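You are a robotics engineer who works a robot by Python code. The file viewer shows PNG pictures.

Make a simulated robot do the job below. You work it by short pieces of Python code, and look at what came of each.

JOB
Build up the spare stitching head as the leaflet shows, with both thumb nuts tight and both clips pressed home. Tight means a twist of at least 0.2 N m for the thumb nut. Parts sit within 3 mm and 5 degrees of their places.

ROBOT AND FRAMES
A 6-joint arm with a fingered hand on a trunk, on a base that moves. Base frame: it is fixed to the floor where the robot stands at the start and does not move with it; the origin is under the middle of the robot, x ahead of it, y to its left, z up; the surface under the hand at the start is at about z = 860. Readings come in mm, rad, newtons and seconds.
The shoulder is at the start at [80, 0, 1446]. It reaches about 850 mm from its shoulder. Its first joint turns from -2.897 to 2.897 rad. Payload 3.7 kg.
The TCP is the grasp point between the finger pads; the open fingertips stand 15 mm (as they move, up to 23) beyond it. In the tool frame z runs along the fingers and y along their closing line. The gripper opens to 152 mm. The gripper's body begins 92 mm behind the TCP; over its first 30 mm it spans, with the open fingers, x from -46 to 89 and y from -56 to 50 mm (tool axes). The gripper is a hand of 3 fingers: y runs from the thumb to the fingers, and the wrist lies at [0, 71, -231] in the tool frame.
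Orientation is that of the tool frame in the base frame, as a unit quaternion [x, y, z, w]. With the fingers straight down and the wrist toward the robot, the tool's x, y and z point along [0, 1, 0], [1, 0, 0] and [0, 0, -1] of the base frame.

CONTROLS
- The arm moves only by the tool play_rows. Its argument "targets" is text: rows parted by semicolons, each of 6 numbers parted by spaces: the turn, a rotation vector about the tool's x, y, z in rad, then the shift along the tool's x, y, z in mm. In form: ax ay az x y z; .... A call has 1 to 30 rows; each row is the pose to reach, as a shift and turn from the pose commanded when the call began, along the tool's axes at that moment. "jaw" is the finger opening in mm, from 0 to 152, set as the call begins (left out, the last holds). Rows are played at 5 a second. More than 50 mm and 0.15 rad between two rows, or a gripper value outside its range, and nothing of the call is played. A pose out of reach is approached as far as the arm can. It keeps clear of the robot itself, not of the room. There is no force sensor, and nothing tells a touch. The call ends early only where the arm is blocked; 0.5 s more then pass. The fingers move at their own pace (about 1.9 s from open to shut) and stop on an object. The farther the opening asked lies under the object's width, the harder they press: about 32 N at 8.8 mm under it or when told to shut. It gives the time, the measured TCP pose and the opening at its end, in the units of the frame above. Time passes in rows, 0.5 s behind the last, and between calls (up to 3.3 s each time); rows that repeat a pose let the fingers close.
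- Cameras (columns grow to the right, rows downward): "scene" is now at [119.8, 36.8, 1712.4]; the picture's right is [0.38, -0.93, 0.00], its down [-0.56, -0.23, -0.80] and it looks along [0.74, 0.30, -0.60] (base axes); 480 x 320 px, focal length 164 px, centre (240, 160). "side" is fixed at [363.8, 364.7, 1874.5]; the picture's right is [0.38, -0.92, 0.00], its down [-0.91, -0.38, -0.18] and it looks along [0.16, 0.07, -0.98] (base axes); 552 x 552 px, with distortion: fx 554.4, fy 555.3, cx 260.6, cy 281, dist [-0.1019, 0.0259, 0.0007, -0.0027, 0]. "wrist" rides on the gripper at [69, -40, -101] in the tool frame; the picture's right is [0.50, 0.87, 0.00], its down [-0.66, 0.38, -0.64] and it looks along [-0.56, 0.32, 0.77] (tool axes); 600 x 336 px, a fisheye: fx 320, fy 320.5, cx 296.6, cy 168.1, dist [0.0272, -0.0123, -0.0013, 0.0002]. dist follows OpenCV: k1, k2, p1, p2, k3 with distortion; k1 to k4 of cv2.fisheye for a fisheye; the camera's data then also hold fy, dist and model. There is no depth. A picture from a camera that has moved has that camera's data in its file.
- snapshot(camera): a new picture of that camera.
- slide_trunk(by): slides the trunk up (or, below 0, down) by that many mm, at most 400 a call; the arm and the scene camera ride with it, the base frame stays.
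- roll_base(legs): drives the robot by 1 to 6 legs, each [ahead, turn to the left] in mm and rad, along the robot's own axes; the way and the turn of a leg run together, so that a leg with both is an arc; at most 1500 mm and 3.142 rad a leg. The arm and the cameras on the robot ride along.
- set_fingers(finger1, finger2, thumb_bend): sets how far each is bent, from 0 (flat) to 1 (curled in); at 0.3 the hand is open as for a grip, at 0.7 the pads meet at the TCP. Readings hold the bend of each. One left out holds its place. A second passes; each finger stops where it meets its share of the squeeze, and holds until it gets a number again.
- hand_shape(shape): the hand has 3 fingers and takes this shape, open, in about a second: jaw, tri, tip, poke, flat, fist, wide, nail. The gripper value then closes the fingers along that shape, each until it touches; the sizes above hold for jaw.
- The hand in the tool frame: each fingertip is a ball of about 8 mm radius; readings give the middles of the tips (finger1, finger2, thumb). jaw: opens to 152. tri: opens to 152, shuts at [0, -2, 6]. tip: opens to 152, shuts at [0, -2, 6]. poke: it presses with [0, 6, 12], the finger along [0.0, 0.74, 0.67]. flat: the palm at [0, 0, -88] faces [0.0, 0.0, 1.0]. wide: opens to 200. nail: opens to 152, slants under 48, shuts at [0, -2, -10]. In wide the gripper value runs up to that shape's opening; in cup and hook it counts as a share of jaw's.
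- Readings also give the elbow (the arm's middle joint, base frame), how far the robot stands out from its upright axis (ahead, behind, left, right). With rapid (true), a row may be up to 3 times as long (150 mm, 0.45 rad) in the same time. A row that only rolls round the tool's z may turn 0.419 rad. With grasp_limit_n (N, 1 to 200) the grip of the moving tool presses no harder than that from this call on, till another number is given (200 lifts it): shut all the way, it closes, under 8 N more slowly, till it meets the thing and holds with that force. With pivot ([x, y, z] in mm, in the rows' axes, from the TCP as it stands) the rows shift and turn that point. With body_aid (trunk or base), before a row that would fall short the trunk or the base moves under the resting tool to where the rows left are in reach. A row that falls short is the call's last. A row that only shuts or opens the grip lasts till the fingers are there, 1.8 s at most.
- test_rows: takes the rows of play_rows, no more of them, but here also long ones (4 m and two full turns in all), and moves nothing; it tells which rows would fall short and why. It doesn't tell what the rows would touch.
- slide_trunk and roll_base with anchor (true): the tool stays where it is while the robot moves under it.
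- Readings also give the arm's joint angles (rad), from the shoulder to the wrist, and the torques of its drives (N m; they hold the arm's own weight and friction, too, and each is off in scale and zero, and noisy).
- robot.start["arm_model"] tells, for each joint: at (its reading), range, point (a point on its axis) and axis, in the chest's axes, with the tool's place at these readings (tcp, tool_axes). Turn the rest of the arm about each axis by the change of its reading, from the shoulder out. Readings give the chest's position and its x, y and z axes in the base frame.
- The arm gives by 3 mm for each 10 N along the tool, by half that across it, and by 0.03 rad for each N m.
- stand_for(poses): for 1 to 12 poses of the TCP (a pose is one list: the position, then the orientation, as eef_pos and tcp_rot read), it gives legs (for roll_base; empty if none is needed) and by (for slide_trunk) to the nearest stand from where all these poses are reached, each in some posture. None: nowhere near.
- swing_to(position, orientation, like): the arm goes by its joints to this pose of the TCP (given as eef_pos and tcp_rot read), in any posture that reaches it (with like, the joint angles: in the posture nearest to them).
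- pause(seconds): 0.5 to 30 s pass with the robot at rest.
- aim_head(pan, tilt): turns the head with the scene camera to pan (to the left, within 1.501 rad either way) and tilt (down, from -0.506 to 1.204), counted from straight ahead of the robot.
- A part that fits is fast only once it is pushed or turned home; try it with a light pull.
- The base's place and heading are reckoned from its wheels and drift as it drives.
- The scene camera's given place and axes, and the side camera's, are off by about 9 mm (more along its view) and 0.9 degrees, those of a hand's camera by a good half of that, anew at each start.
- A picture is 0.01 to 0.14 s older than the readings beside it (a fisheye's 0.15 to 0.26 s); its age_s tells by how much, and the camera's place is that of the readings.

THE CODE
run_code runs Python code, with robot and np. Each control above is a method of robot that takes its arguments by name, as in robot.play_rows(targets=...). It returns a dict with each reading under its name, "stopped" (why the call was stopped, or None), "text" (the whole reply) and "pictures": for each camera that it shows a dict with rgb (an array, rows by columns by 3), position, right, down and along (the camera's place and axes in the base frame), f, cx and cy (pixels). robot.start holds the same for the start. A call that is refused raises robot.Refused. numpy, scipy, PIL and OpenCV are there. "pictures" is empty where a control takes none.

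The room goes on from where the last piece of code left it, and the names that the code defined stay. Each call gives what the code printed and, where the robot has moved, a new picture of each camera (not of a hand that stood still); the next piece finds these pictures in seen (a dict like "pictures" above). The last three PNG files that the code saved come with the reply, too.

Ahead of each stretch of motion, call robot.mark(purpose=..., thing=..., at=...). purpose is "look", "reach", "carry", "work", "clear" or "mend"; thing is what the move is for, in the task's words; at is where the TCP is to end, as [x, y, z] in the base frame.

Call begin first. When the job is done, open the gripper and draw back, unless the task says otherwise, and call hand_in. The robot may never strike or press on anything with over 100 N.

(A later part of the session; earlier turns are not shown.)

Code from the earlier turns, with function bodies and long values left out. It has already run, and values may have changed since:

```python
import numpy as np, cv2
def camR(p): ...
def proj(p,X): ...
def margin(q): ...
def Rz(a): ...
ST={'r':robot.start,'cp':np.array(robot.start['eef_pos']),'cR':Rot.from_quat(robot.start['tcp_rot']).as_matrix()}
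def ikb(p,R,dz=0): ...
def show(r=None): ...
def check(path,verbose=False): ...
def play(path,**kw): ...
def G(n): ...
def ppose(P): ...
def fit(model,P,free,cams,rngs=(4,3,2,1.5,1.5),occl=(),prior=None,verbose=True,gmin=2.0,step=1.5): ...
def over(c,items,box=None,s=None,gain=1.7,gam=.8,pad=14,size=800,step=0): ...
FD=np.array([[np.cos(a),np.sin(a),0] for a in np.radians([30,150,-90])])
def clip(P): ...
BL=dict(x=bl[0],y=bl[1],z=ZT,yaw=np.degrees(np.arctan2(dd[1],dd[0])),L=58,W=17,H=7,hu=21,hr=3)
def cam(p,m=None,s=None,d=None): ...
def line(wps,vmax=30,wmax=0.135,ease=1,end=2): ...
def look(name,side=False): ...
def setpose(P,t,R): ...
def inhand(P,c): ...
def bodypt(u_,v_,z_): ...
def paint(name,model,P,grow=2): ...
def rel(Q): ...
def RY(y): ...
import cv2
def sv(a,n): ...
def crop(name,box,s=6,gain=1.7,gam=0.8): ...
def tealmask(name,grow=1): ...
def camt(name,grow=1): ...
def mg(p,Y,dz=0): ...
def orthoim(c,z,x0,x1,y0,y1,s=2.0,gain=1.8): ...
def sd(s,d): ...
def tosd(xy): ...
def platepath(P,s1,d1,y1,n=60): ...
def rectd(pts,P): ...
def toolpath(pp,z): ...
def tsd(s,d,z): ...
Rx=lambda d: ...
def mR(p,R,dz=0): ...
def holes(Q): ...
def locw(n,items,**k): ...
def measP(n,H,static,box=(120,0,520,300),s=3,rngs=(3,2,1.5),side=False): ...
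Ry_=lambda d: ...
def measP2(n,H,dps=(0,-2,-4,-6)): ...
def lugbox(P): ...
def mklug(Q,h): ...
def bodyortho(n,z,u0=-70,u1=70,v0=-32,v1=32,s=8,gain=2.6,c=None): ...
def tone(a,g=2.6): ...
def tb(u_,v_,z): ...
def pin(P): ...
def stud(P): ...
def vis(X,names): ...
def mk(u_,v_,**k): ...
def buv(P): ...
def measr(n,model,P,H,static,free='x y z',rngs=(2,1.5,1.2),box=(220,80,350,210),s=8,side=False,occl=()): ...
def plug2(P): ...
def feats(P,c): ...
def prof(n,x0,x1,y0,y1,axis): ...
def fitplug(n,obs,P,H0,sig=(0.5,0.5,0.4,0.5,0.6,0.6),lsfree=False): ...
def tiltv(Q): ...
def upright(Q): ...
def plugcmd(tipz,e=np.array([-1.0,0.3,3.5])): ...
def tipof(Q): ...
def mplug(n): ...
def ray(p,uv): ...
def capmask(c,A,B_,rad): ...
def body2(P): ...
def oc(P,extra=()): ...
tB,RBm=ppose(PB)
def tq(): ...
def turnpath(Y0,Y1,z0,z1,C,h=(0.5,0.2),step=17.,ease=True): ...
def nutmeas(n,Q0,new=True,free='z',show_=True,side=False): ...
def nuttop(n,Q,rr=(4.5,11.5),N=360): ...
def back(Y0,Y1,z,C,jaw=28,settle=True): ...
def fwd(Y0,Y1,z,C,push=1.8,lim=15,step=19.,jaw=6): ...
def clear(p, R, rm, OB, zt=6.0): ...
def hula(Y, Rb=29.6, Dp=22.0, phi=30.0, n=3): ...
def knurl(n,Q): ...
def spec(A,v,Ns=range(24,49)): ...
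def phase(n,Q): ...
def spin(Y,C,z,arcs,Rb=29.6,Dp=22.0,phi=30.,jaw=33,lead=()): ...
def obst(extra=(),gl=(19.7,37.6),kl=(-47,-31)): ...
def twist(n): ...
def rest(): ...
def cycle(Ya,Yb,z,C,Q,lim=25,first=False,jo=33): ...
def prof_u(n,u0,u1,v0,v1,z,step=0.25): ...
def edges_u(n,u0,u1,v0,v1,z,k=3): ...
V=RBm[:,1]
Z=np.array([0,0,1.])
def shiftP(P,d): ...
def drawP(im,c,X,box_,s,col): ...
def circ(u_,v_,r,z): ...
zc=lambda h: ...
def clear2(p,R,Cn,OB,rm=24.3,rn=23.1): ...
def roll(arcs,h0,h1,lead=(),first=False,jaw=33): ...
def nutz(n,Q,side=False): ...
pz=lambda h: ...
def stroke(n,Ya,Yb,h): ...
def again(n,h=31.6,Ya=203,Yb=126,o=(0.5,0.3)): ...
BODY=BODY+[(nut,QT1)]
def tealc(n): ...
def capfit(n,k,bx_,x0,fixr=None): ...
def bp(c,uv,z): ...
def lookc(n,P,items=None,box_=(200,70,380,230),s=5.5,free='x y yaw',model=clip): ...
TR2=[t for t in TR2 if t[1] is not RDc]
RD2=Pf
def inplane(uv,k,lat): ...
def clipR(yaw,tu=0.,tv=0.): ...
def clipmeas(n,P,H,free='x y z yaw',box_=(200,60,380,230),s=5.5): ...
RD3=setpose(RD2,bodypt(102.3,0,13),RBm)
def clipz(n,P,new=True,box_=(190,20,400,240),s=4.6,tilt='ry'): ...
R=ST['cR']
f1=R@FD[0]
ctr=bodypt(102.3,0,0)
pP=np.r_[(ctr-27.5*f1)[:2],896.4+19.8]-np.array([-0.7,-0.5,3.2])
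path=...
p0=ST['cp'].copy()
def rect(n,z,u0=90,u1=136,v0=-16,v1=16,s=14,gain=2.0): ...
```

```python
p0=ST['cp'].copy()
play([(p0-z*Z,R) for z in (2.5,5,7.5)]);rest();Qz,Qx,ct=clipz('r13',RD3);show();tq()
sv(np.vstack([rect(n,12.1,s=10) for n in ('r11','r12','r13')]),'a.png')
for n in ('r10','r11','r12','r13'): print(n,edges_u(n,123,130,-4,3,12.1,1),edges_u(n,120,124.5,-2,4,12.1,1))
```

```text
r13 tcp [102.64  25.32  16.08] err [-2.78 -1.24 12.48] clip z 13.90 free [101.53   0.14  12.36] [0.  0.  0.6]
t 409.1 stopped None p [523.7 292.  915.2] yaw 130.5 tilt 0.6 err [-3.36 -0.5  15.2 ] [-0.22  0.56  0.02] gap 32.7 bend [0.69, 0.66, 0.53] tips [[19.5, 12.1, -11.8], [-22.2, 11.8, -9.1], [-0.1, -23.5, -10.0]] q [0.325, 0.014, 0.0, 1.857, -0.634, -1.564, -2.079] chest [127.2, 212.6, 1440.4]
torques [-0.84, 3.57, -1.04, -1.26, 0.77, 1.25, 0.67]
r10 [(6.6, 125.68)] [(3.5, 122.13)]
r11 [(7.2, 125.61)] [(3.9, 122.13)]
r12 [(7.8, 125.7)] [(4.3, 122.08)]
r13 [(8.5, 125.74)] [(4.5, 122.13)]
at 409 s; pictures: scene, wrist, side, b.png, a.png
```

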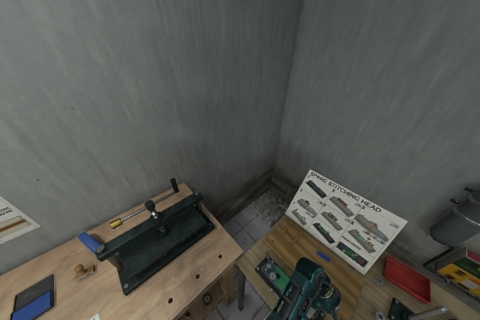

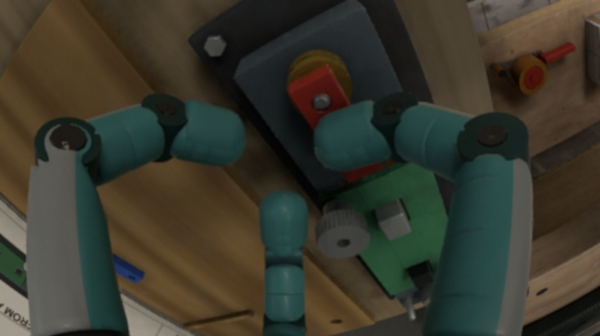

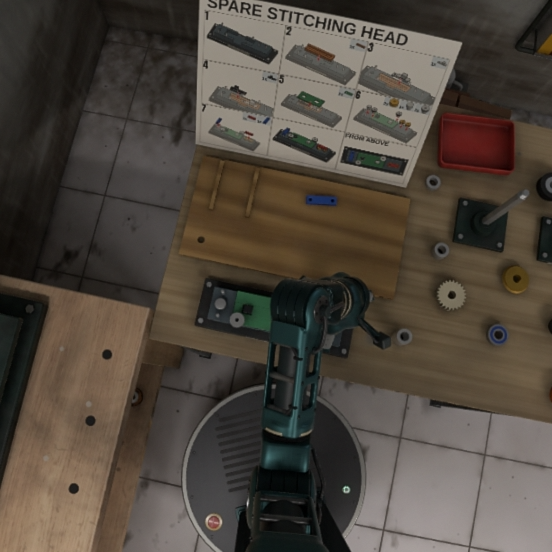

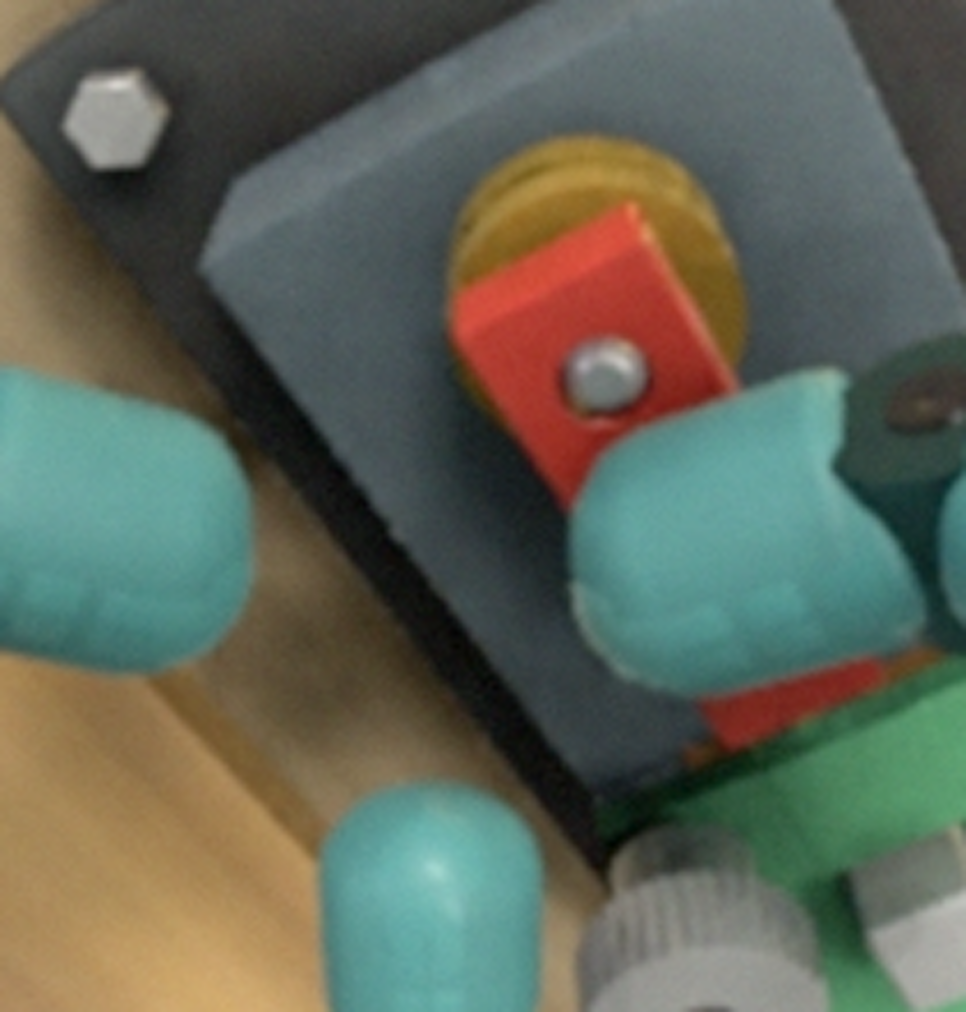

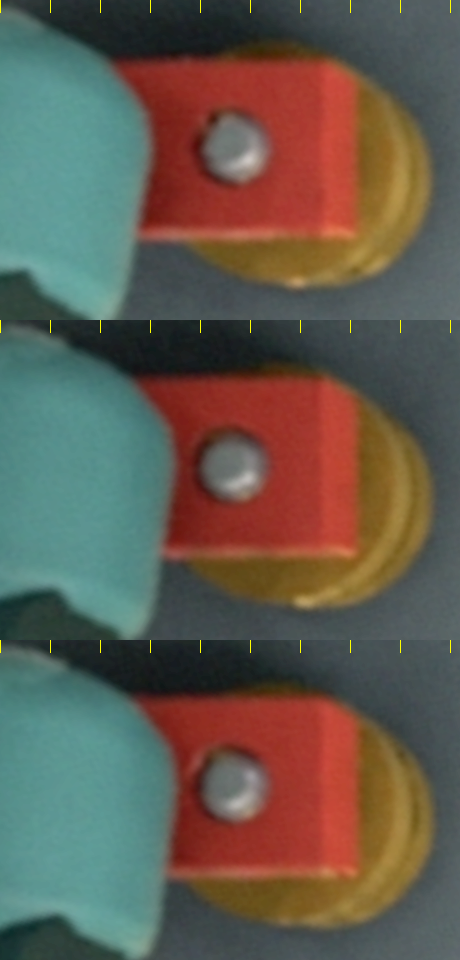

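```python
p0=ST['cp'].copy()
play([(p0-z*Z+z*0.15*V,R) for z in (2.5,5.5)]);rest();Qz,Qx,ct=clipz('r14',RD3);show();tq()
sv(np.vstack([rect(n,12.1,u0=72,s=12) for n in ('r12','r13','r14')]),'a.png')
for n in ('r11','r12','r13','r14'): print(n,edges_u(n,123,130,-4,3,12.1,1),edges_u(n,120,124.5,-2,4,12.1,1),edges_u(n,72,84,-5,5,20,2))
```

```text
r14 tcp [102.62  25.48  16.27] err [-3.44 -1.34 18.16] clip z 13.98 free [101.74   0.09  12.71] [0.  0.  0.6]
t 410.5 stopped None p [522.8 292.3 914.8] yaw 130.5 tilt 0.8 err [-5.07 -0.35 20.3 ] [-0.51  0.7   0.02] gap 32.3 bend [0.69, 0.66, 0.53] tips [[19.6, 11.7, -11.6], [-22.2, 11.8, -9.1], [-0.1, -23.5, -10.0]] q [0.325, 0.021, 0.0, 1.848, -0.634, -1.566, -2.082] chest [124.5, 212.4, 1441.5]
torques [-1.21, 0.71, -1.08, -5.25, 1.39, 1.37, 0.91]
r11 [(7.2, 125.61)] [(3.9, 122.13)] [(5.2, 73.16), (3.7, 76.79)]
r12 [(7.8, 125.7)] [(4.3, 122.08)] [(4.6, 73.66), (4.5, 77.71)]
r13 [(8.5, 125.74)] [(4.5, 122.13)] [(4.9, 77.81), (4.8, 73.79)]
r14 [(8.0, 125.77)] [(4.5, 122.17)] [(4.9, 73.9), (4.6, 77.73)]
at 411 s; pictures: scene, wrist, side, b.png, a.png
```

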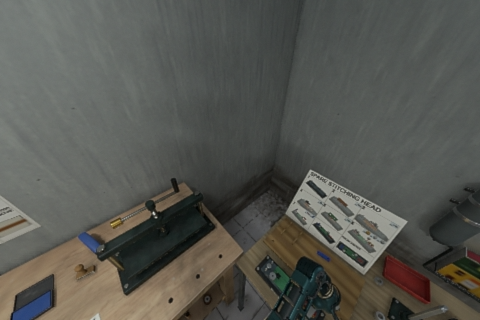

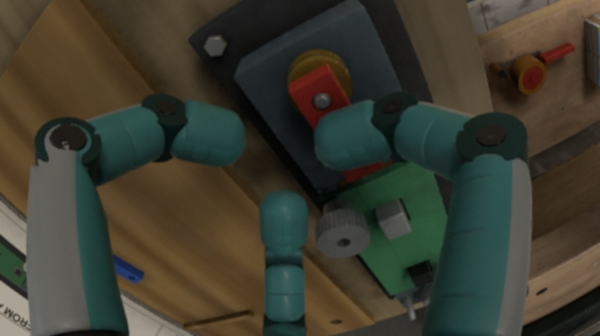

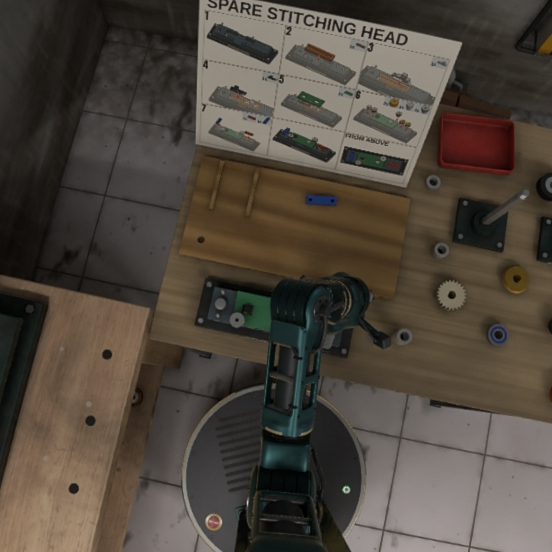

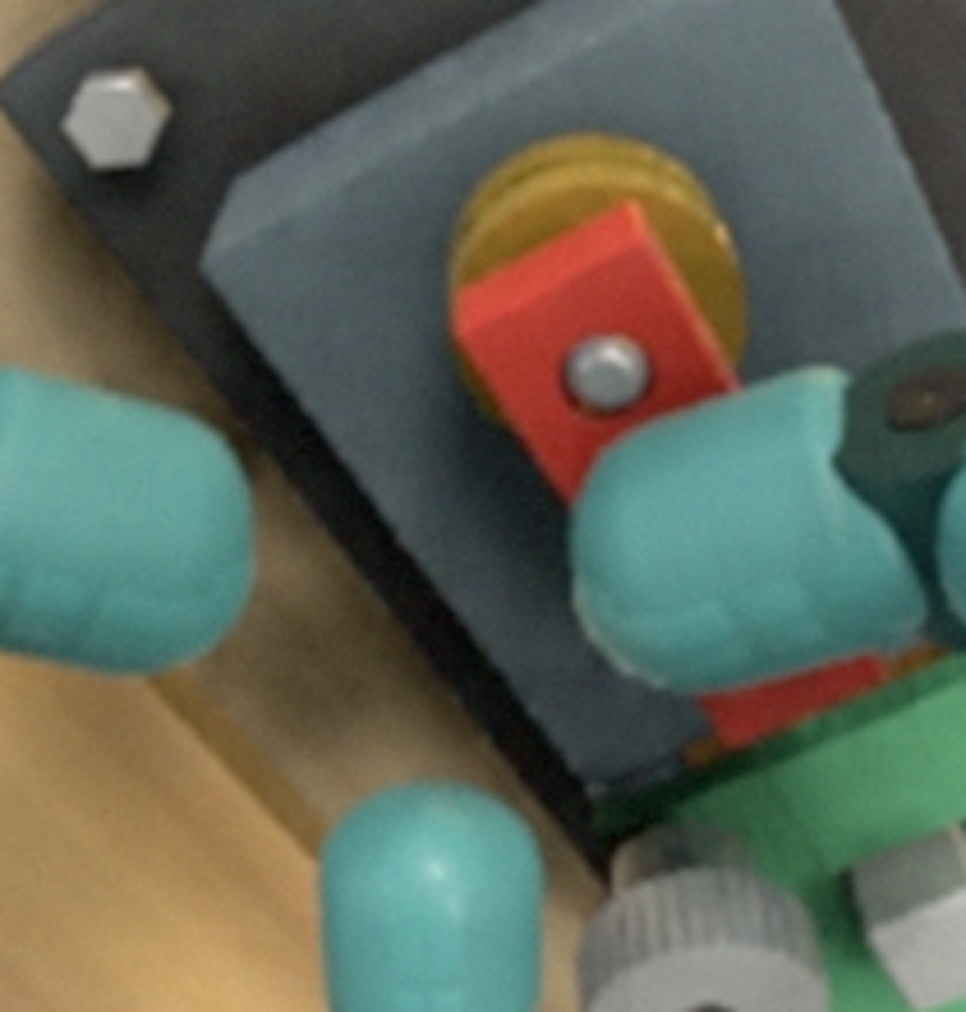

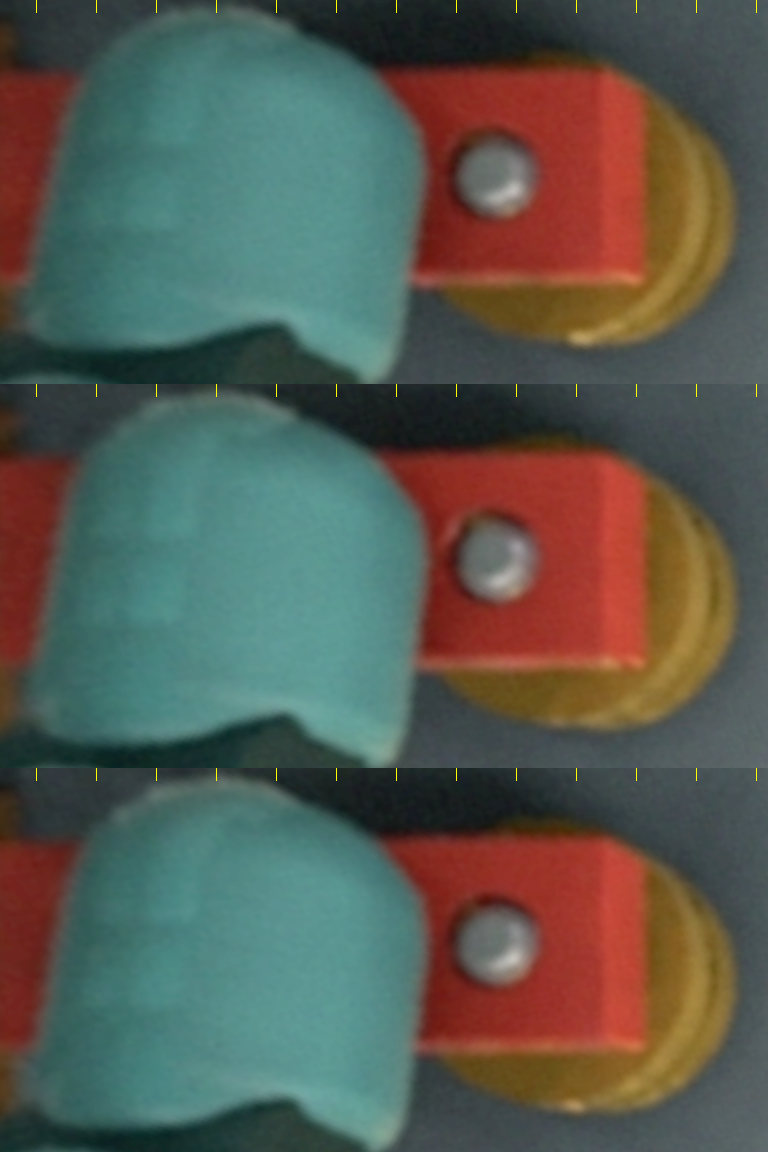

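```python
print('r10 far end',edges_u('r10',72,84,-5,5,20,2))
sv(np.vstack([rect(n,19.8,u0=72,s=12) for n in ('r10','r11','r14')]),'b.png')
# where would the red clip show from poses on the way to the blue clip?
c0=cam('r14')
def camat(p,R):
    c=dict(c0);Rc=R@c0['tR'].T@camR(c0);c.update(position=p+R@c0['tR'].T@(c0['position']-c0['tp']),right=Rc[:,0],down=Rc[:,1],along=Rc[:,2],tp=p,tR=R);return c
X=bodypt(102.3,8,13)
for p,Y in (((600,300,925),125),((620,300,915),120),((640,310,910),120),((620,320,915),110),((650,330,905),110),((600,320,925),110),((660,330,900),115)):
    c=camat(np.array(p,float),RY(Y));d=RBm.T@(c['position']-X);uv=proj(c,X)[0,:2];print(p,Y,np.round(uv),'cam rel',np.round(d),'masked',G('r0')['fm'][int(np.clip(uv[1],0,335)),int(np.clip(uv[0],0,599))])
for dz in (0,-40,-80,-120,-160): print(dz,[mg([723.6,378.3,z],Y,dz) for z,Y in ((865,109.6),(910,109.6),(865,79.6),(865,139.6),(865,169.6),(865,199.6))],[mg(bodypt(-87,0,20),Y,dz) for Y in (100.5,130.5,160.5,190.5,220.5)])
```

```text
r10 far end [(7.5, 78.08), (4.8, 73.71)]
(600, 300, 925) 125 [478.  33.] cam rel [ 65.  44. 117.] masked False
(620, 300, 915) 120 [525.   6.] cam rel [ 64.  59. 107.] masked False
(640, 310, 910) 120 [564. -29.] cam rel [ 58.  80. 102.] masked False
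(620, 320, 915) 110 [480. -89.] cam rel [ 34.  54. 107.] masked False
(650, 330, 905) 110 [ 539. -144.] cam rel [30. 85. 97.] masked False
(600, 320, 925) 110 [425. -64.] cam rel [ 31.  34. 117.] masked False
(660, 330, 900) 115 [ 586. -117.] cam rel [37. 99. 92.] masked False
0 [-9, -9, -9, -9, 0.56, 0.08] [-0.14, 0.13, 0.44, 0.44, -0.08]
-40 [-9, 0.45, -9, 0.64, 0.45, 0.05] [-0.25, 0.02, 0.32, 0.39, -0.09]
-80 [0.38, 0.4, -9, 0.74, 0.38, 0.02] [-0.35, -0.08, 0.2, 0.33, -0.09]
-120 [0.41, 0.28, -9, 0.61, 0.33, 0.01] [-0.44, -0.17, 0.08, 0.27, -0.1]
-160 [0.29, 0.18, -9, 0.5, 0.29, -0.01] [-0.51, -0.26, -0.04, 0.12, -0.11]
at 411 s; pictures: b.png
```

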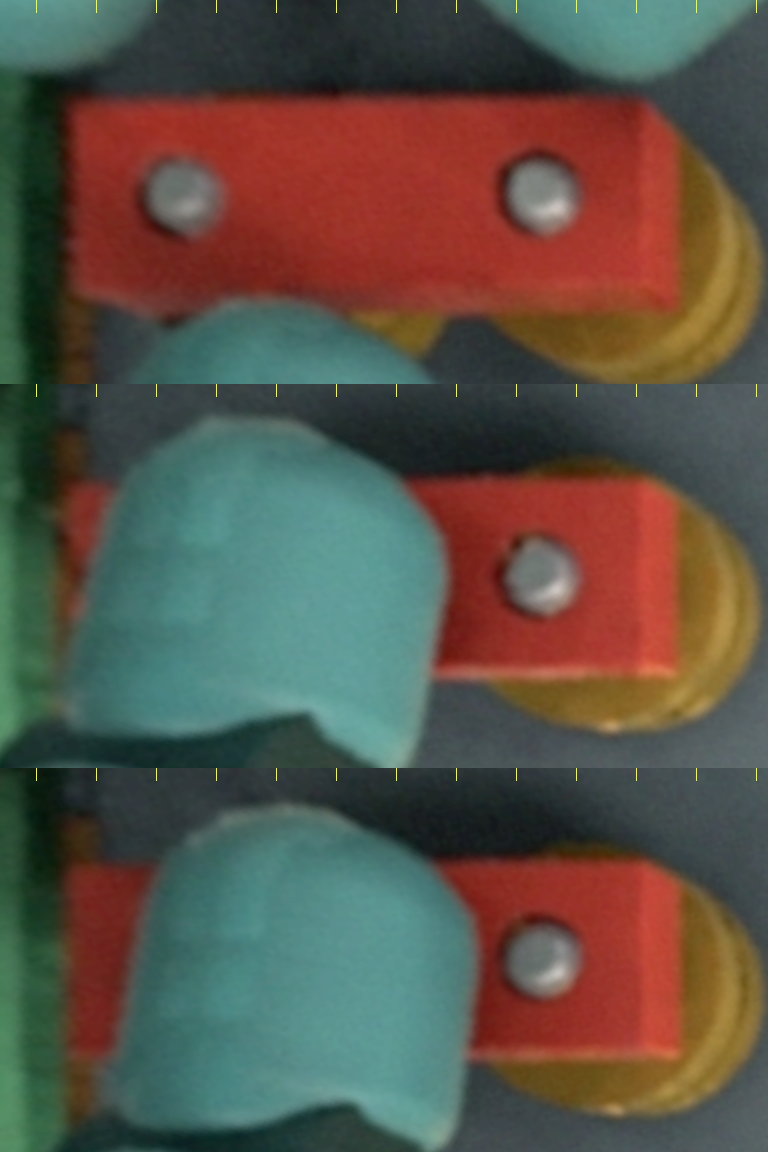

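```python
hd=np.array([np.cos(0.621),np.sin(0.621),0])
for b in (60,80,100,130):
    print(b,[[mg(bodypt(-93,0,z)+b*hd,100.5,dz) for z in (10,35)] for dz in (0,40)],'press',mg(bodypt(-114,0,10)+b*hd,100.5),'pick',mg(np.array([718,376,865])+b*hd,199.6),mg(np.array([718,376,915])+b*hd,199.6))
print('pick now',mg([718,376,865],199.6),mg([718,376,915],199.6))
for p,Y in (((718,376,915),199.6),((690,365,925),190),((660,350,930),180),((630,335,935),170),((600,322,940),158)):
    c=camat(np.array(p,float),RY(Y));d=RBm.T@(c['position']-X);uv=proj(c,X)[0,:2];print(p,Y,np.round(uv),'cam rel',np.round(d),'masked',G('r14')['fm'][int(np.clip(uv[1],0,335)),int(np.clip(uv[0],0,599))],mg(p,Y))
```

```text
60 [[-0.01, -0.09], [0.13, 0.04]] press -0.0 pick -9 0.02
80 [[0.04, -0.04], [0.2, 0.09]] press 0.06 pick -9 -9
100 [[0.1, 0.01], [0.29, 0.17]] press 0.13 pick -9 -9
130 [[0.26, 0.13], [-9, -9]] press -9 pick -9 -9
pick now 0.08 0.04
(718, 376, 915) 199.6 [544. 255.] cam rel [ 15. 268. 107.] masked False 0.04
(690, 365, 925) 190 [554. 208.] cam rel [ 28. 227. 117.] masked False -0.09
(660, 350, 930) 180 [549. 165.] cam rel [ 42. 182. 122.] masked False 0.1
(630, 335, 935) 170 [523. 124.] cam rel [ 54. 137. 127.] masked True 0.27
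(600, 322, 940) 158 [479.  84.] cam rel [ 61.  89. 132.] masked False 0.47
at 411 s; pictures: none, as the robot has not moved
```

```python
B0=np.array([130.6,211.7,0]);h0=0.621
def qat(p,Y,B,h,dz=0):
    # same pose seen from a moved base
    pp=B0+Rz(h0-h)@(np.array(p,float)-np.r_[B[:2],0]);q=ikb(pp,Rz(h0-h)@RY(Y),dz);return q
def mat(p,Y,B,h,dz=0):
    q=qat(p,Y,B,h,dz);return (-9,0) if q is None else (round(float(margin(q)),3),round(float(q[6]),2))
print(ST['r']['chest position'],{k:v for k,v in ST['r'].items() if 'base' in k})
pl=bodypt(-93,2,18);pk=np.array([729,380,865])
for dh in (-45,-55,-65,-75,-85):
    print(dh,[(dz,mat(pl,220.5,B0,h0+np.radians(dh),dz),mat(pk,139.6,B0,h0+np.radians(dh),dz)) for dz in (-40,-80,-120)])
for b in (80,90,100,110):
    print(b,[(dz,mat(pl,100.5,B0-b*hd,h0,dz)[0],mat(pl+[0,0,14],100.5,B0-b*hd,h0,dz)[0],np.round(qat(pl,100.5,B0-b*hd,h0,dz)[3],2) if qat(pl,100.5,B0-b*hd,h0,dz) is not None else None) for dz in (0,20,40)])
for Y in (180,183,186): print(Y,mat([718,376,865],Y,B0,h0),mat([718,376,905],Y,B0,h0),mat([718,376,865],Y,B0-90*hd,h0,-60))
```

```text
[124.5, 212.4, 1441.5] {}
-45 [(-40, (-0.016, -3.02), (0.439, -1.72)), (-80, (-0.03, -3.03), (0.72, -1.89)), (-120, (-0.043, -3.04), (0.588, -1.99))]
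-55 [(-40, (0.004, -3.0), (-9, 0)), (-80, (-0.011, -3.01), (0.671, -1.84)), (-120, (-0.026, -3.03), (0.604, -1.95))]
-65 [(-40, (0.017, -2.98), (-9, 0)), (-80, (0.001, -3.0), (0.521, -1.78)), (-120, (-0.015, -3.02), (0.634, -1.91))]
-75 [(-40, (0.024, -2.98), (-9, 0)), (-80, (0.007, -2.99), (-9, 0)), (-120, (-0.009, -3.01), (0.633, -1.85))]
-85 [(-40, (0.025, -2.98), (-9, 0)), (-80, (0.008, -2.99), (-9, 0)), (-120, (-0.008, -3.01), (0.382, -1.76))]
80 [(0, 0.02, -0.026, np.float64(1.07)), (20, 0.09, 0.04, np.float64(0.97)), (40, 0.168, 0.112, np.float64(0.86))]
90 [(0, 0.048, 0.001, np.float64(1.0)), (20, 0.122, 0.069, np.float64(0.89)), (40, 0.208, 0.146, np.float64(0.76))]
100 [(0, 0.081, 0.031, np.float64(0.92)), (20, 0.16, 0.103, np.float64(0.8)), (40, 0.257, 0.187, np.float64(0.65))]
110 [(0, 0.118, 0.065, np.float64(0.83)), (20, 0.207, 0.143, np.float64(0.69)), (40, 0.331, 0.238, np.float64(0.48))]
180 (0.243, -2.76) (0.183, -2.82) (-9, 0)
183 (0.153, -2.85) (0.107, -2.9) (-9, 0)
186 (0.061, -2.94) (0.029, -2.97) (-9, 0)
at 411 s; pictures: none, as the robot has not moved
```

```python
RD4=setpose(RD2,bodypt(101.9,0,12.6),RBm@Rz(np.radians(0.4)))
YB=185.;RB_=RY(YB);tBL,RBL=ppose(BL);nB=np.array([np.cos(np.radians(BL['yaw']+90)),np.sin(np.radians(BL['yaw']+90)),0]);aB=np.array([-nB[1],nB[0],0])
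pk=np.r_[(tBL-11.8*nB+1.0*aB)[:2],868.6+20];pkc=pk-np.array([0,-0.3,4.2])
p0=ST['cp'].copy();R=ST['cR'];up=np.r_[p0[:2],896.4+30-3.5]
path=[(p0+[0,0,8],R),(p0+[0,0,19],R)]+line([(p0+[0,0,19],R),(up+[4,1,4],R),(up*0.5+pkc*0.5+[0,0,24],RY(158)),(pkc+[-16,-6,14],RY(182)),(pkc,RB_)],vmax=36)
print(len(path),check(path),[int(p[2]) for p,_ in path])
robot.mark(purpose='clear',thing='red clip',at=[float(x) for x in up])
play(path[:3]);
robot.mark(purpose='reach',thing='blue clip',at=[float(pk[0]),float(pk[1]),867.5])
play(path[3:],jaw=46);rest();look('b0',True);G('b0')['fm']=tealmask('b0',3);c=locw('b0',BODY+TR2);ct=camt('b0',2);show()
BL1=fit(clip,dict(BL),'x y yaw',[ct],rngs=(4,3,2,1.5,1.2))
sv(over(ct,[(clip,BL1),(clip,RD4)]+BODY,box=(0,0,600,336),s=2.6),'a.png')
uv=proj(c,X)[0,:2];print(uv);bx_=(int(min(uv[0],555))-45,int(uv[1])-45,int(min(uv[0],555))+45,int(uv[1])+45);sv(crop('b0',bx_,10,2.2),'b.png')
```

```text
12 0.07016025703568873 [902, 913, 911, 927, 927, 927, 927, 925, 916, 903, 892, 884]
b0 d [0.45 0.1  0.68] [-0.08 -0.1  -0.02] n 658 med 0.23 | tcp [711.84 373.85 887.67] yaw -175.33 | minus cmd [-0.33 -1.71  3.27] [-0.22 -0.18 -0.33]
t 414.4 stopped None p [710.7 375.9 888.3] yaw -175.2 tilt 0.1 err [-1.47  0.34  3.9 ] [-0.08 -0.08 -0.22] gap 47.6 bend [0.62, 0.62, 0.48] tips [[26.4, 16.7, -10.2], [-26.5, 15.8, -8.5], [-0.2, -30.7, -9.7]] q [0.38, 0.51, 0.0, 1.038, -0.136, -0.86, -2.932] chest [130.7, 212.3, 1440.6]
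clip x=722.60(0.23) y=378.20(0.38) yaw=-65.19(0.48) | [('b0', 16, 0.13)]
[611.27 231.86]
at 414 s; pictures: scene, wrist, side, a.png, b.png
```

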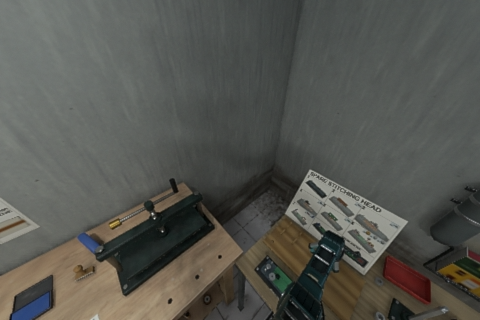

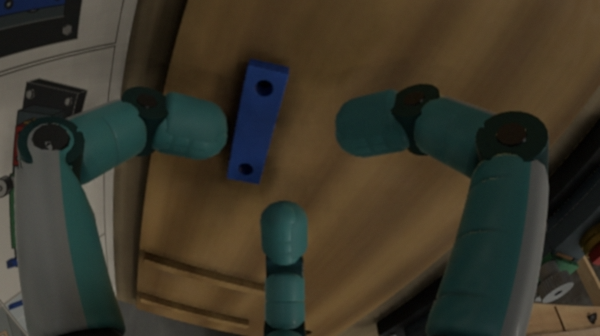

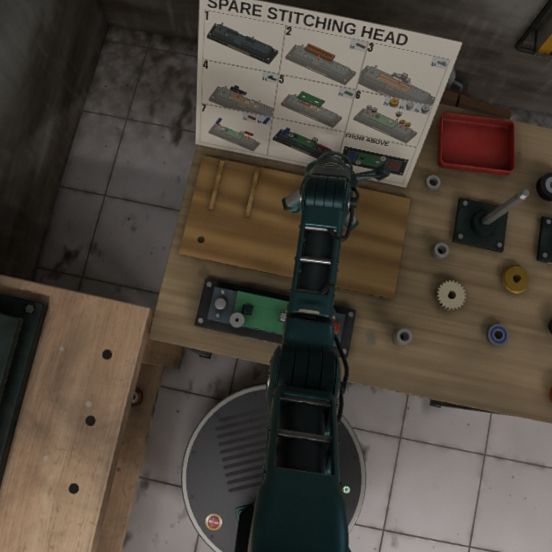

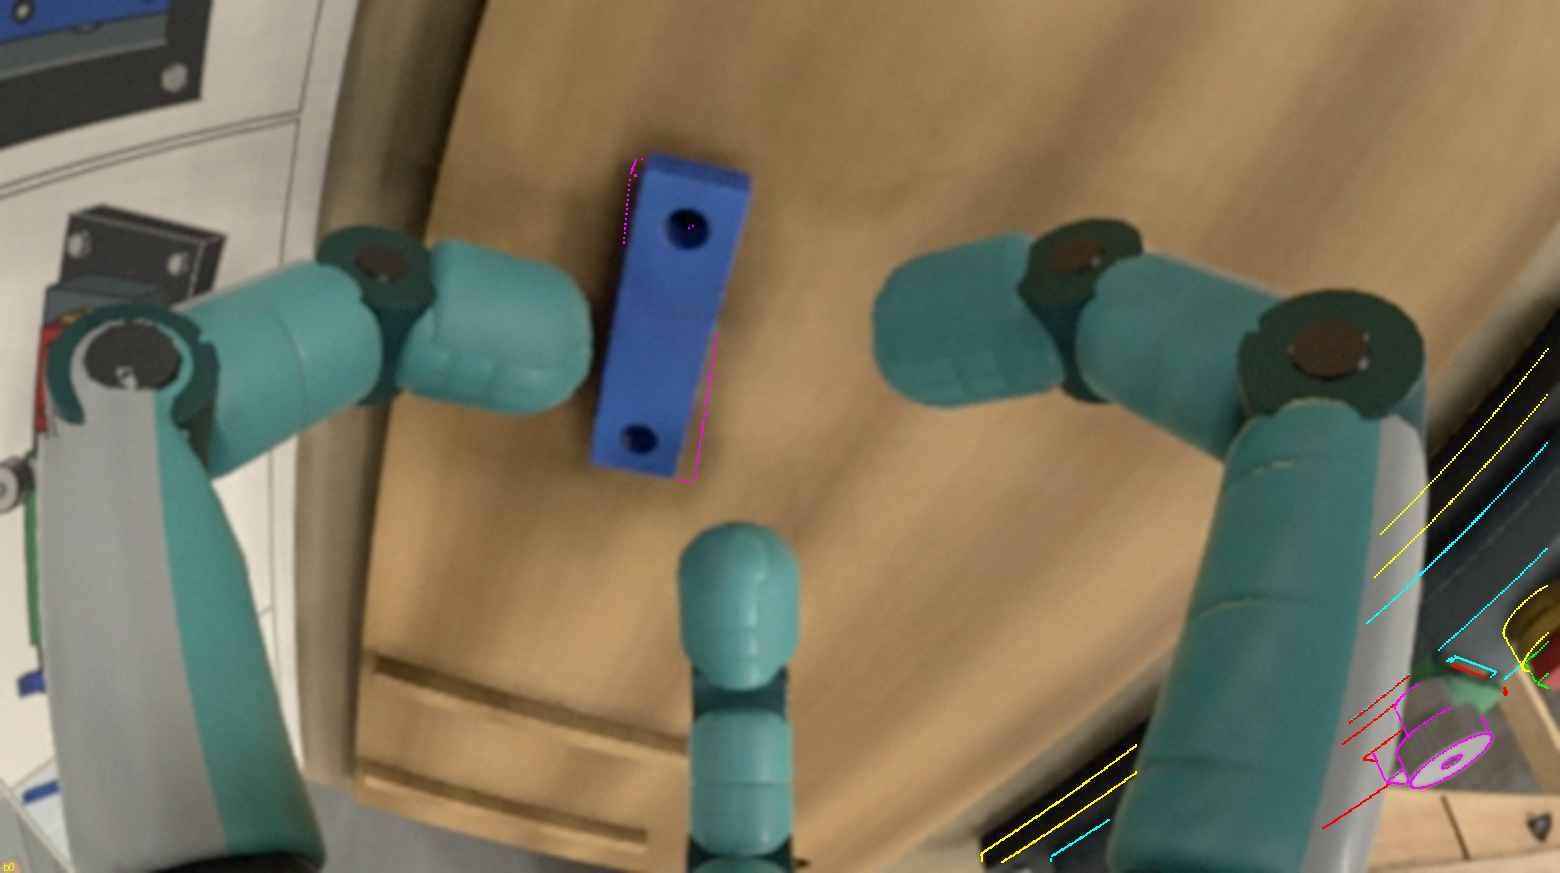

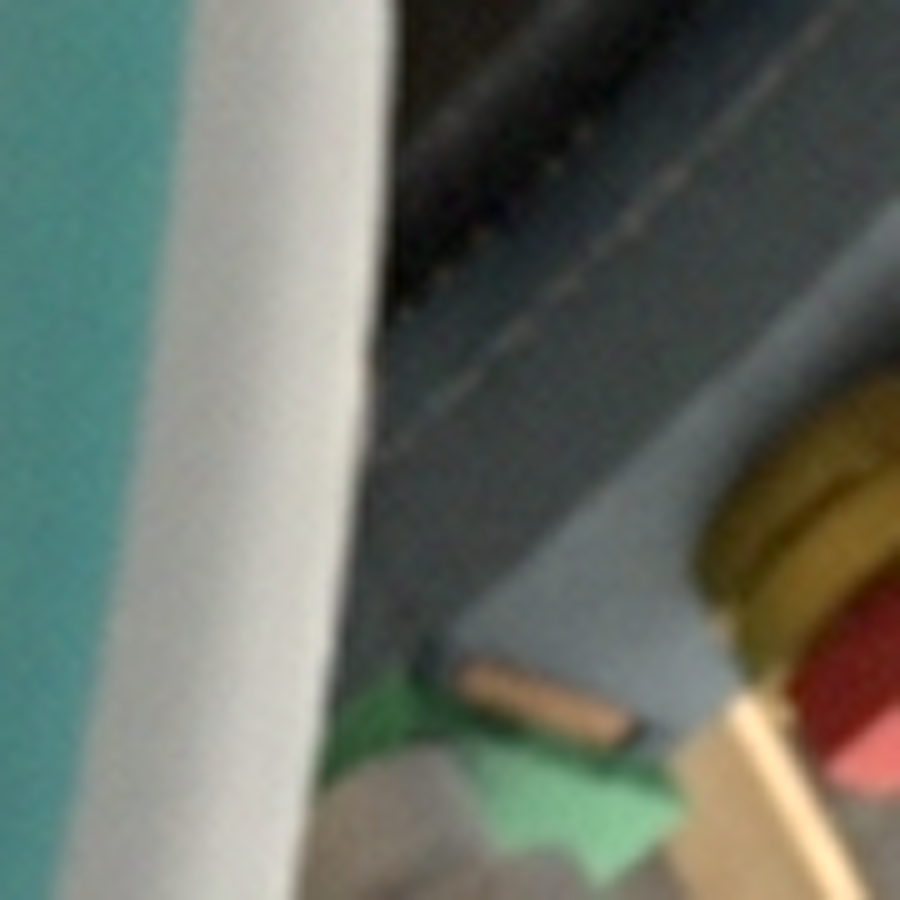

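```python
def tealb(n,grow=2):
    im=cv2.GaussianBlur(G(n)['rgb'].astype(np.float32),(0,0),0.8);r_,g_,b_=im[...,0],im[...,1],im[...,2]
    blue=((b_-g_)>0.28*b_)&(b_>r_*1.4)&(b_>14)
    blue=cv2.dilate(blue.astype(np.uint8),np.ones((3,3),np.uint8),iterations=2)>0
    m=tealmask(n,0) if True else None
    fin=(m&~blue).astype(np.uint8);fin=cv2.morphologyEx(fin,cv2.MORPH_OPEN,np.ones((5,5),np.uint8))
    return cv2.dilate(fin,np.ones((3,3),np.uint8),iterations=grow+1)>0
def camb(n,grow=2): c=cam(n);c['fm']=tealb(n,grow);return c
ct=camb('b0');BL1=fit(clip,dict(BL),'x y yaw',[ct],rngs=(4,3,2,1.5,1.2))
sv(over(ct,[(clip,BL1)],box=(190,40,380,250),s=4.6),'a.png')
im=np.ascontiguousarray(crop('b0',(565,215,600,275),16,2.4));c=cam('b0');bx_=(565,215,600,275)
drawP(im,c,circ(87.05,0,12,12.1),bx_,16,(255,255,0));drawP(im,c,circ(87.05,0,12,0),bx_,16,(255,255,0))
for z,col in ((12.2,(0,255,0)),(19.3,(0,255,0)),(14,(0,200,255)),(21.1,(0,200,255))):
    drawP(im,c,np.array([bodypt(u_,8.05,z) for u_ in np.arange(77.9,110,0.7)]+[bodypt(77.9,v_,z) for v_ in np.arange(-8,8,1.5)]),bx_,16,col)
sv(im,'b.png')
```

```text
clip x=723.69(0.05) y=377.99(0.06) yaw=-70.64(0.17) | [('b0', 149, 0.25)]
at 414 s; pictures: a.png, b.png
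```

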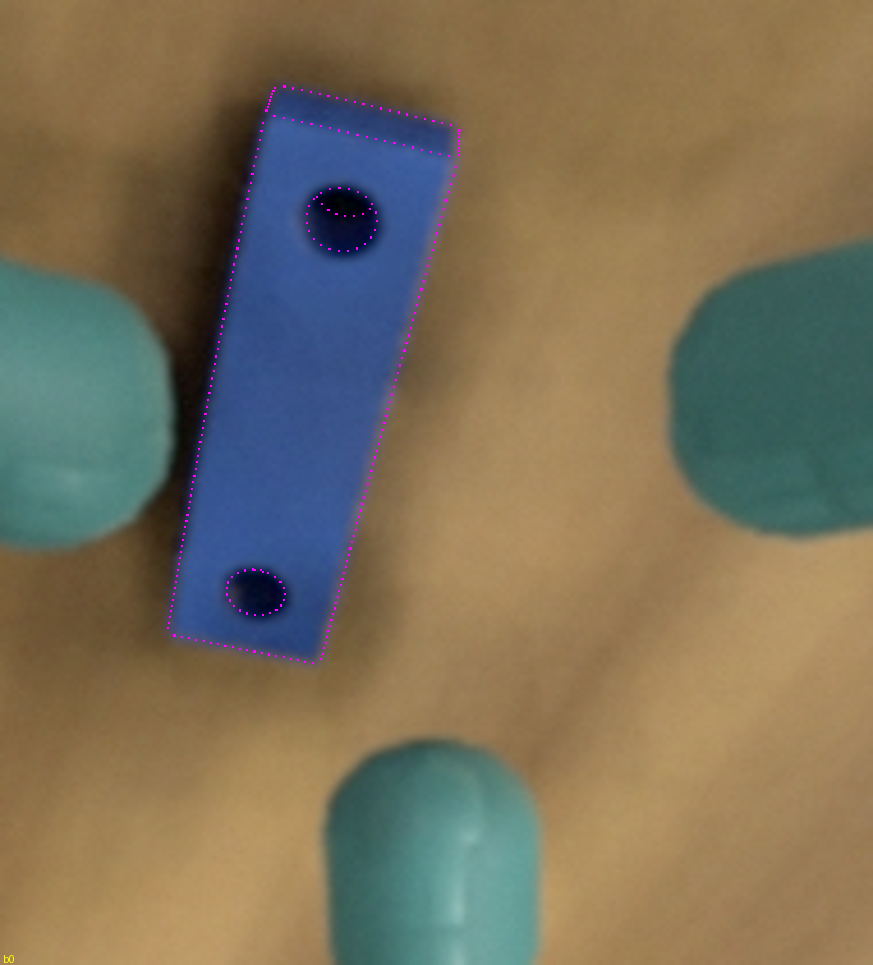

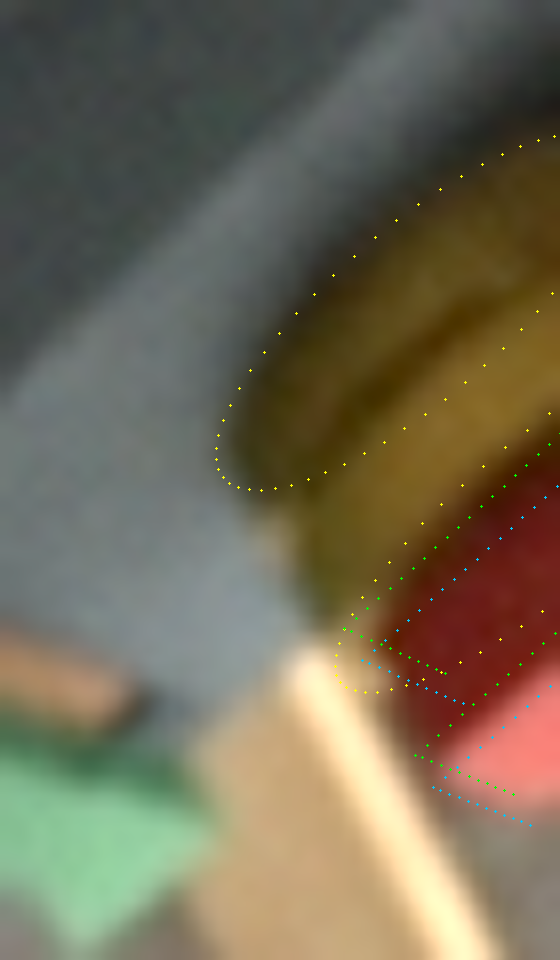

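```python
TR2=[t for t in TR2 if t[1] is not BL];print(len(TR2))
def lookb(n,P,box_=(190,40,380,250),s=4.6,free='x y yaw',rngs=(4,3,2,1.5,1.2)):
    look(n);G(n)['fm']=tealmask(n,3);paint(n,clip,P,4);c=locw(n,BODY+TR2);ct=camb(n,2);show()
    Pf=fit(clip,dict(P),free,[ct],rngs=rngs);print('in tool',inhand(Pf,ct)[0])
    sv(over(ct,[(clip,Pf)],box=box_,s=s),'a.png');return Pf,ct
c=cam('b0');tBL,RBL=ppose(BL1);d=np.r_[(tBL-11.8*nB+1.0*aB)[:2],tBL[2]-0.9]-c['tp'];print(d)
p0=ST['cp'].copy();R=ST['cR']
play([(p0+d*[1,1,t],R) for t in (0.4,0.78,0.94,1.0)]);rest();Pf,ct=lookb('b1',BL1);tq()
print('n %.1f a %.1f'%((ppose(Pf)[0]-ct['tp'])@nB,(ppose(Pf)[0]-ct['tp'])@aB))
```

```text
1
[  0.39   1.12 -19.51]
b1 d [-0.1  -0.4  -0.15] [-0.1  -0.07 -0.03] n 414 med 0.19 | tcp [711.87 375.83 869.59] yaw -175.31 | minus cmd [-0.7  -0.86  4.7 ] [-0.19 -0.15 -0.31]
t 416.0 stopped None p [710.5 377.  870.4] yaw -175.2 tilt 0.1 err [-2.06  0.31  5.51] [-0.08 -0.08 -0.22] gap 47.6 bend [0.62, 0.62, 0.48] tips [[26.4, 16.7, -10.2], [-26.5, 15.8, -8.5], [-0.2, -30.7, -9.7]] q [0.375, 0.525, 0.0, 0.941, -0.15, -0.78, -2.909] chest [130.6, 212.1, 1440.6]
clip x=723.63(0.05) y=377.87(0.06) yaw=-70.63(0.16) | [('b1', 139, 0.36)]
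in tool [ -1.08 -11.89   0.56]
torques [-0.48, 14.95, -0.75, 5.54, -0.07, 0.57, 0.0]
n 11.8 a -2.0
at 416 s; pictures: scene, wrist, side, a.png
```

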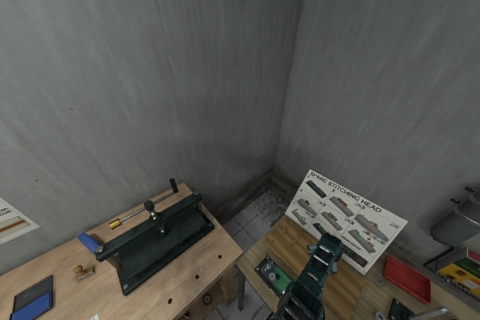

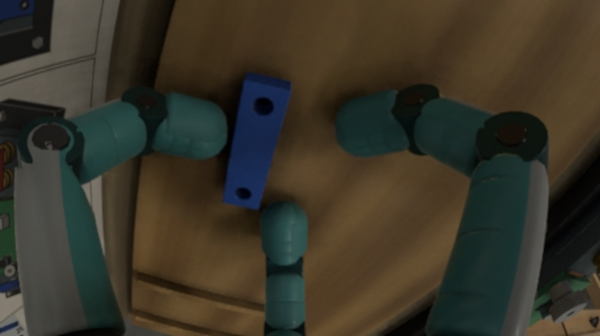

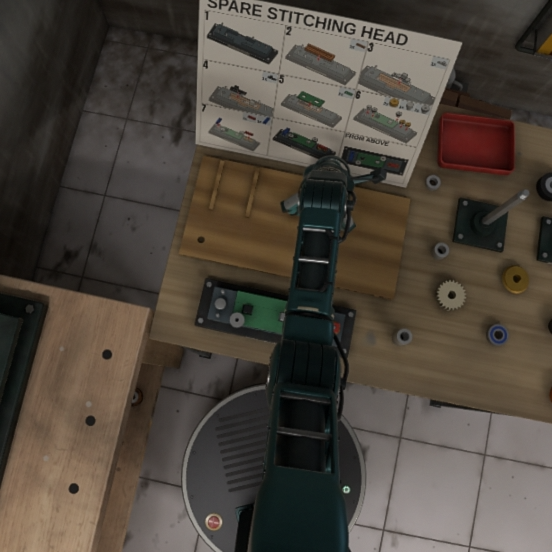

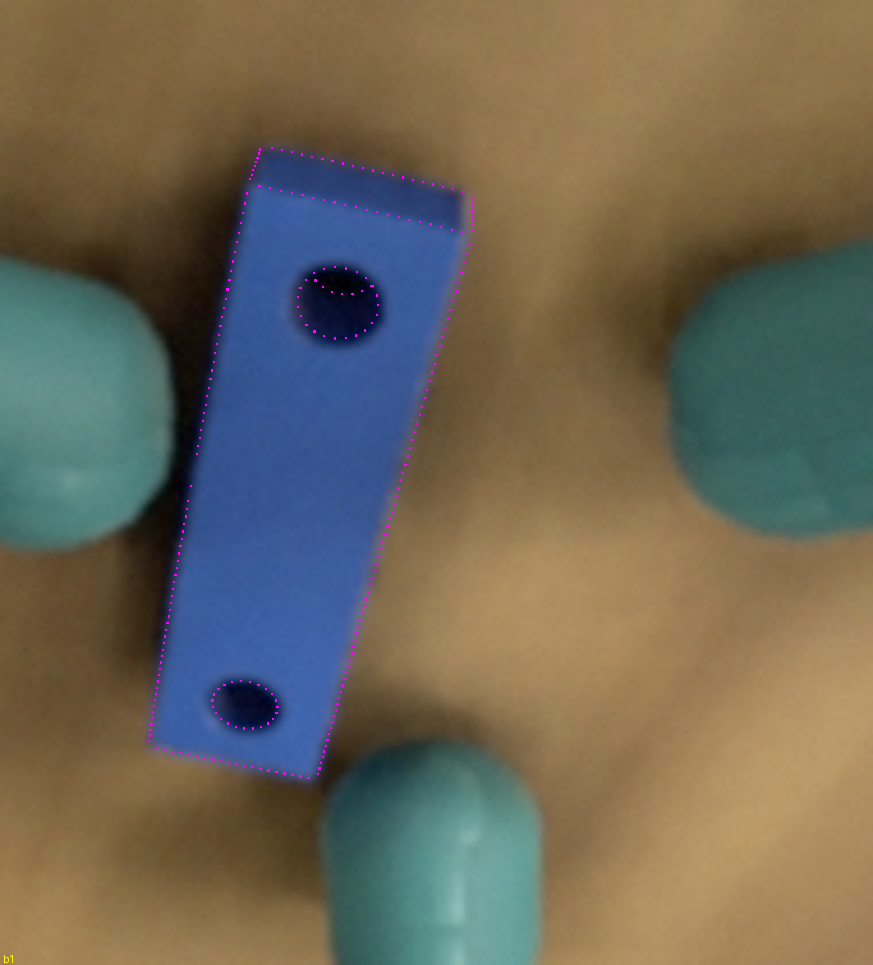

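```python
p0=ST['cp'].copy();pg=p0-2.1*Z-0.8*aB
play([(pg,R)]*1)
play([(pg,R)]*9,jaw=0,grasp_limit_n=5)
look('b2');G('b2')['fm']=tealmask('b2',3);c=locw('b2',BODY+TR2);ct=camb('b2',2);show();tq()
t0=c['tp']+c['tR']@np.array([0,-5.8,0]);best=None
for dy in (0,-5,-10,-14):
  for da in (-5,0,5):
    P0=dict(Pf,x=t0[0]+da*aB[0],y=t0[1]+da*aB[1],yaw=BL1['yaw']+dy);Pq=fit(clip,P0,'x y yaw',[ct],rngs=(8,6,4,3,2,1.5,1.2),verbose=False);print(dy,da,np.round([Pq['x'],Pq['y'],Pq['yaw']],1))
sv(crop('b2',(190,40,380,250),4.6,2.0),'a.png')
```

```text
b2 d [ 0.29 -0.78  0.89] [ 0.04 -0.05  0.02] n 430 med 0.16 | tcp [711.58 374.74 867.19] yaw -175.31 | minus cmd [-1.25 -1.19  4.4 ] [-0.18 -0.11 -0.31]
t 419.0 stopped None p [710.6 374.8 868.1] yaw -175.2 tilt 0.1 err [-2.23 -1.13  5.31] [-0.08 -0.08 -0.22] gap 19.9 bend [0.72, 0.72, 0.55] tips [[12.9, 8.5, -10.5], [-12.8, 7.4, -10.1], [0.0, -20.9, -9.3]] q [0.379, 0.527, 0.0, 0.929, -0.152, -0.77, -2.911] chest [130.6, 212.1, 1440.6]
torques [-0.89, 14.17, -0.92, 4.96, 0.02, 0.55, 0.03]
0 -5 [718.9 373.1 -72.2]
0 0 [718.9 375.5 -72.7]
0 5 [718.  378.2 -70.7]
-5 -5 [718.6 372.8 -85.6]
-5 0 [716.3 375.  -79.6]
-5 5 [715.8 378.4 -79.9]
-10 -5 [718.8 371.  -85.2]
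-10 0 [718.4 375.5 -85.5]
-10 5 [718.7 378.6 -86. ]
-14 -5 [718.8 371.  -85.2]
-14 0 [718.4 375.5 -85.5]
-14 5 [718.7 378.6 -86. ]
at 419 s; pictures: scene, wrist, side, a.png
```

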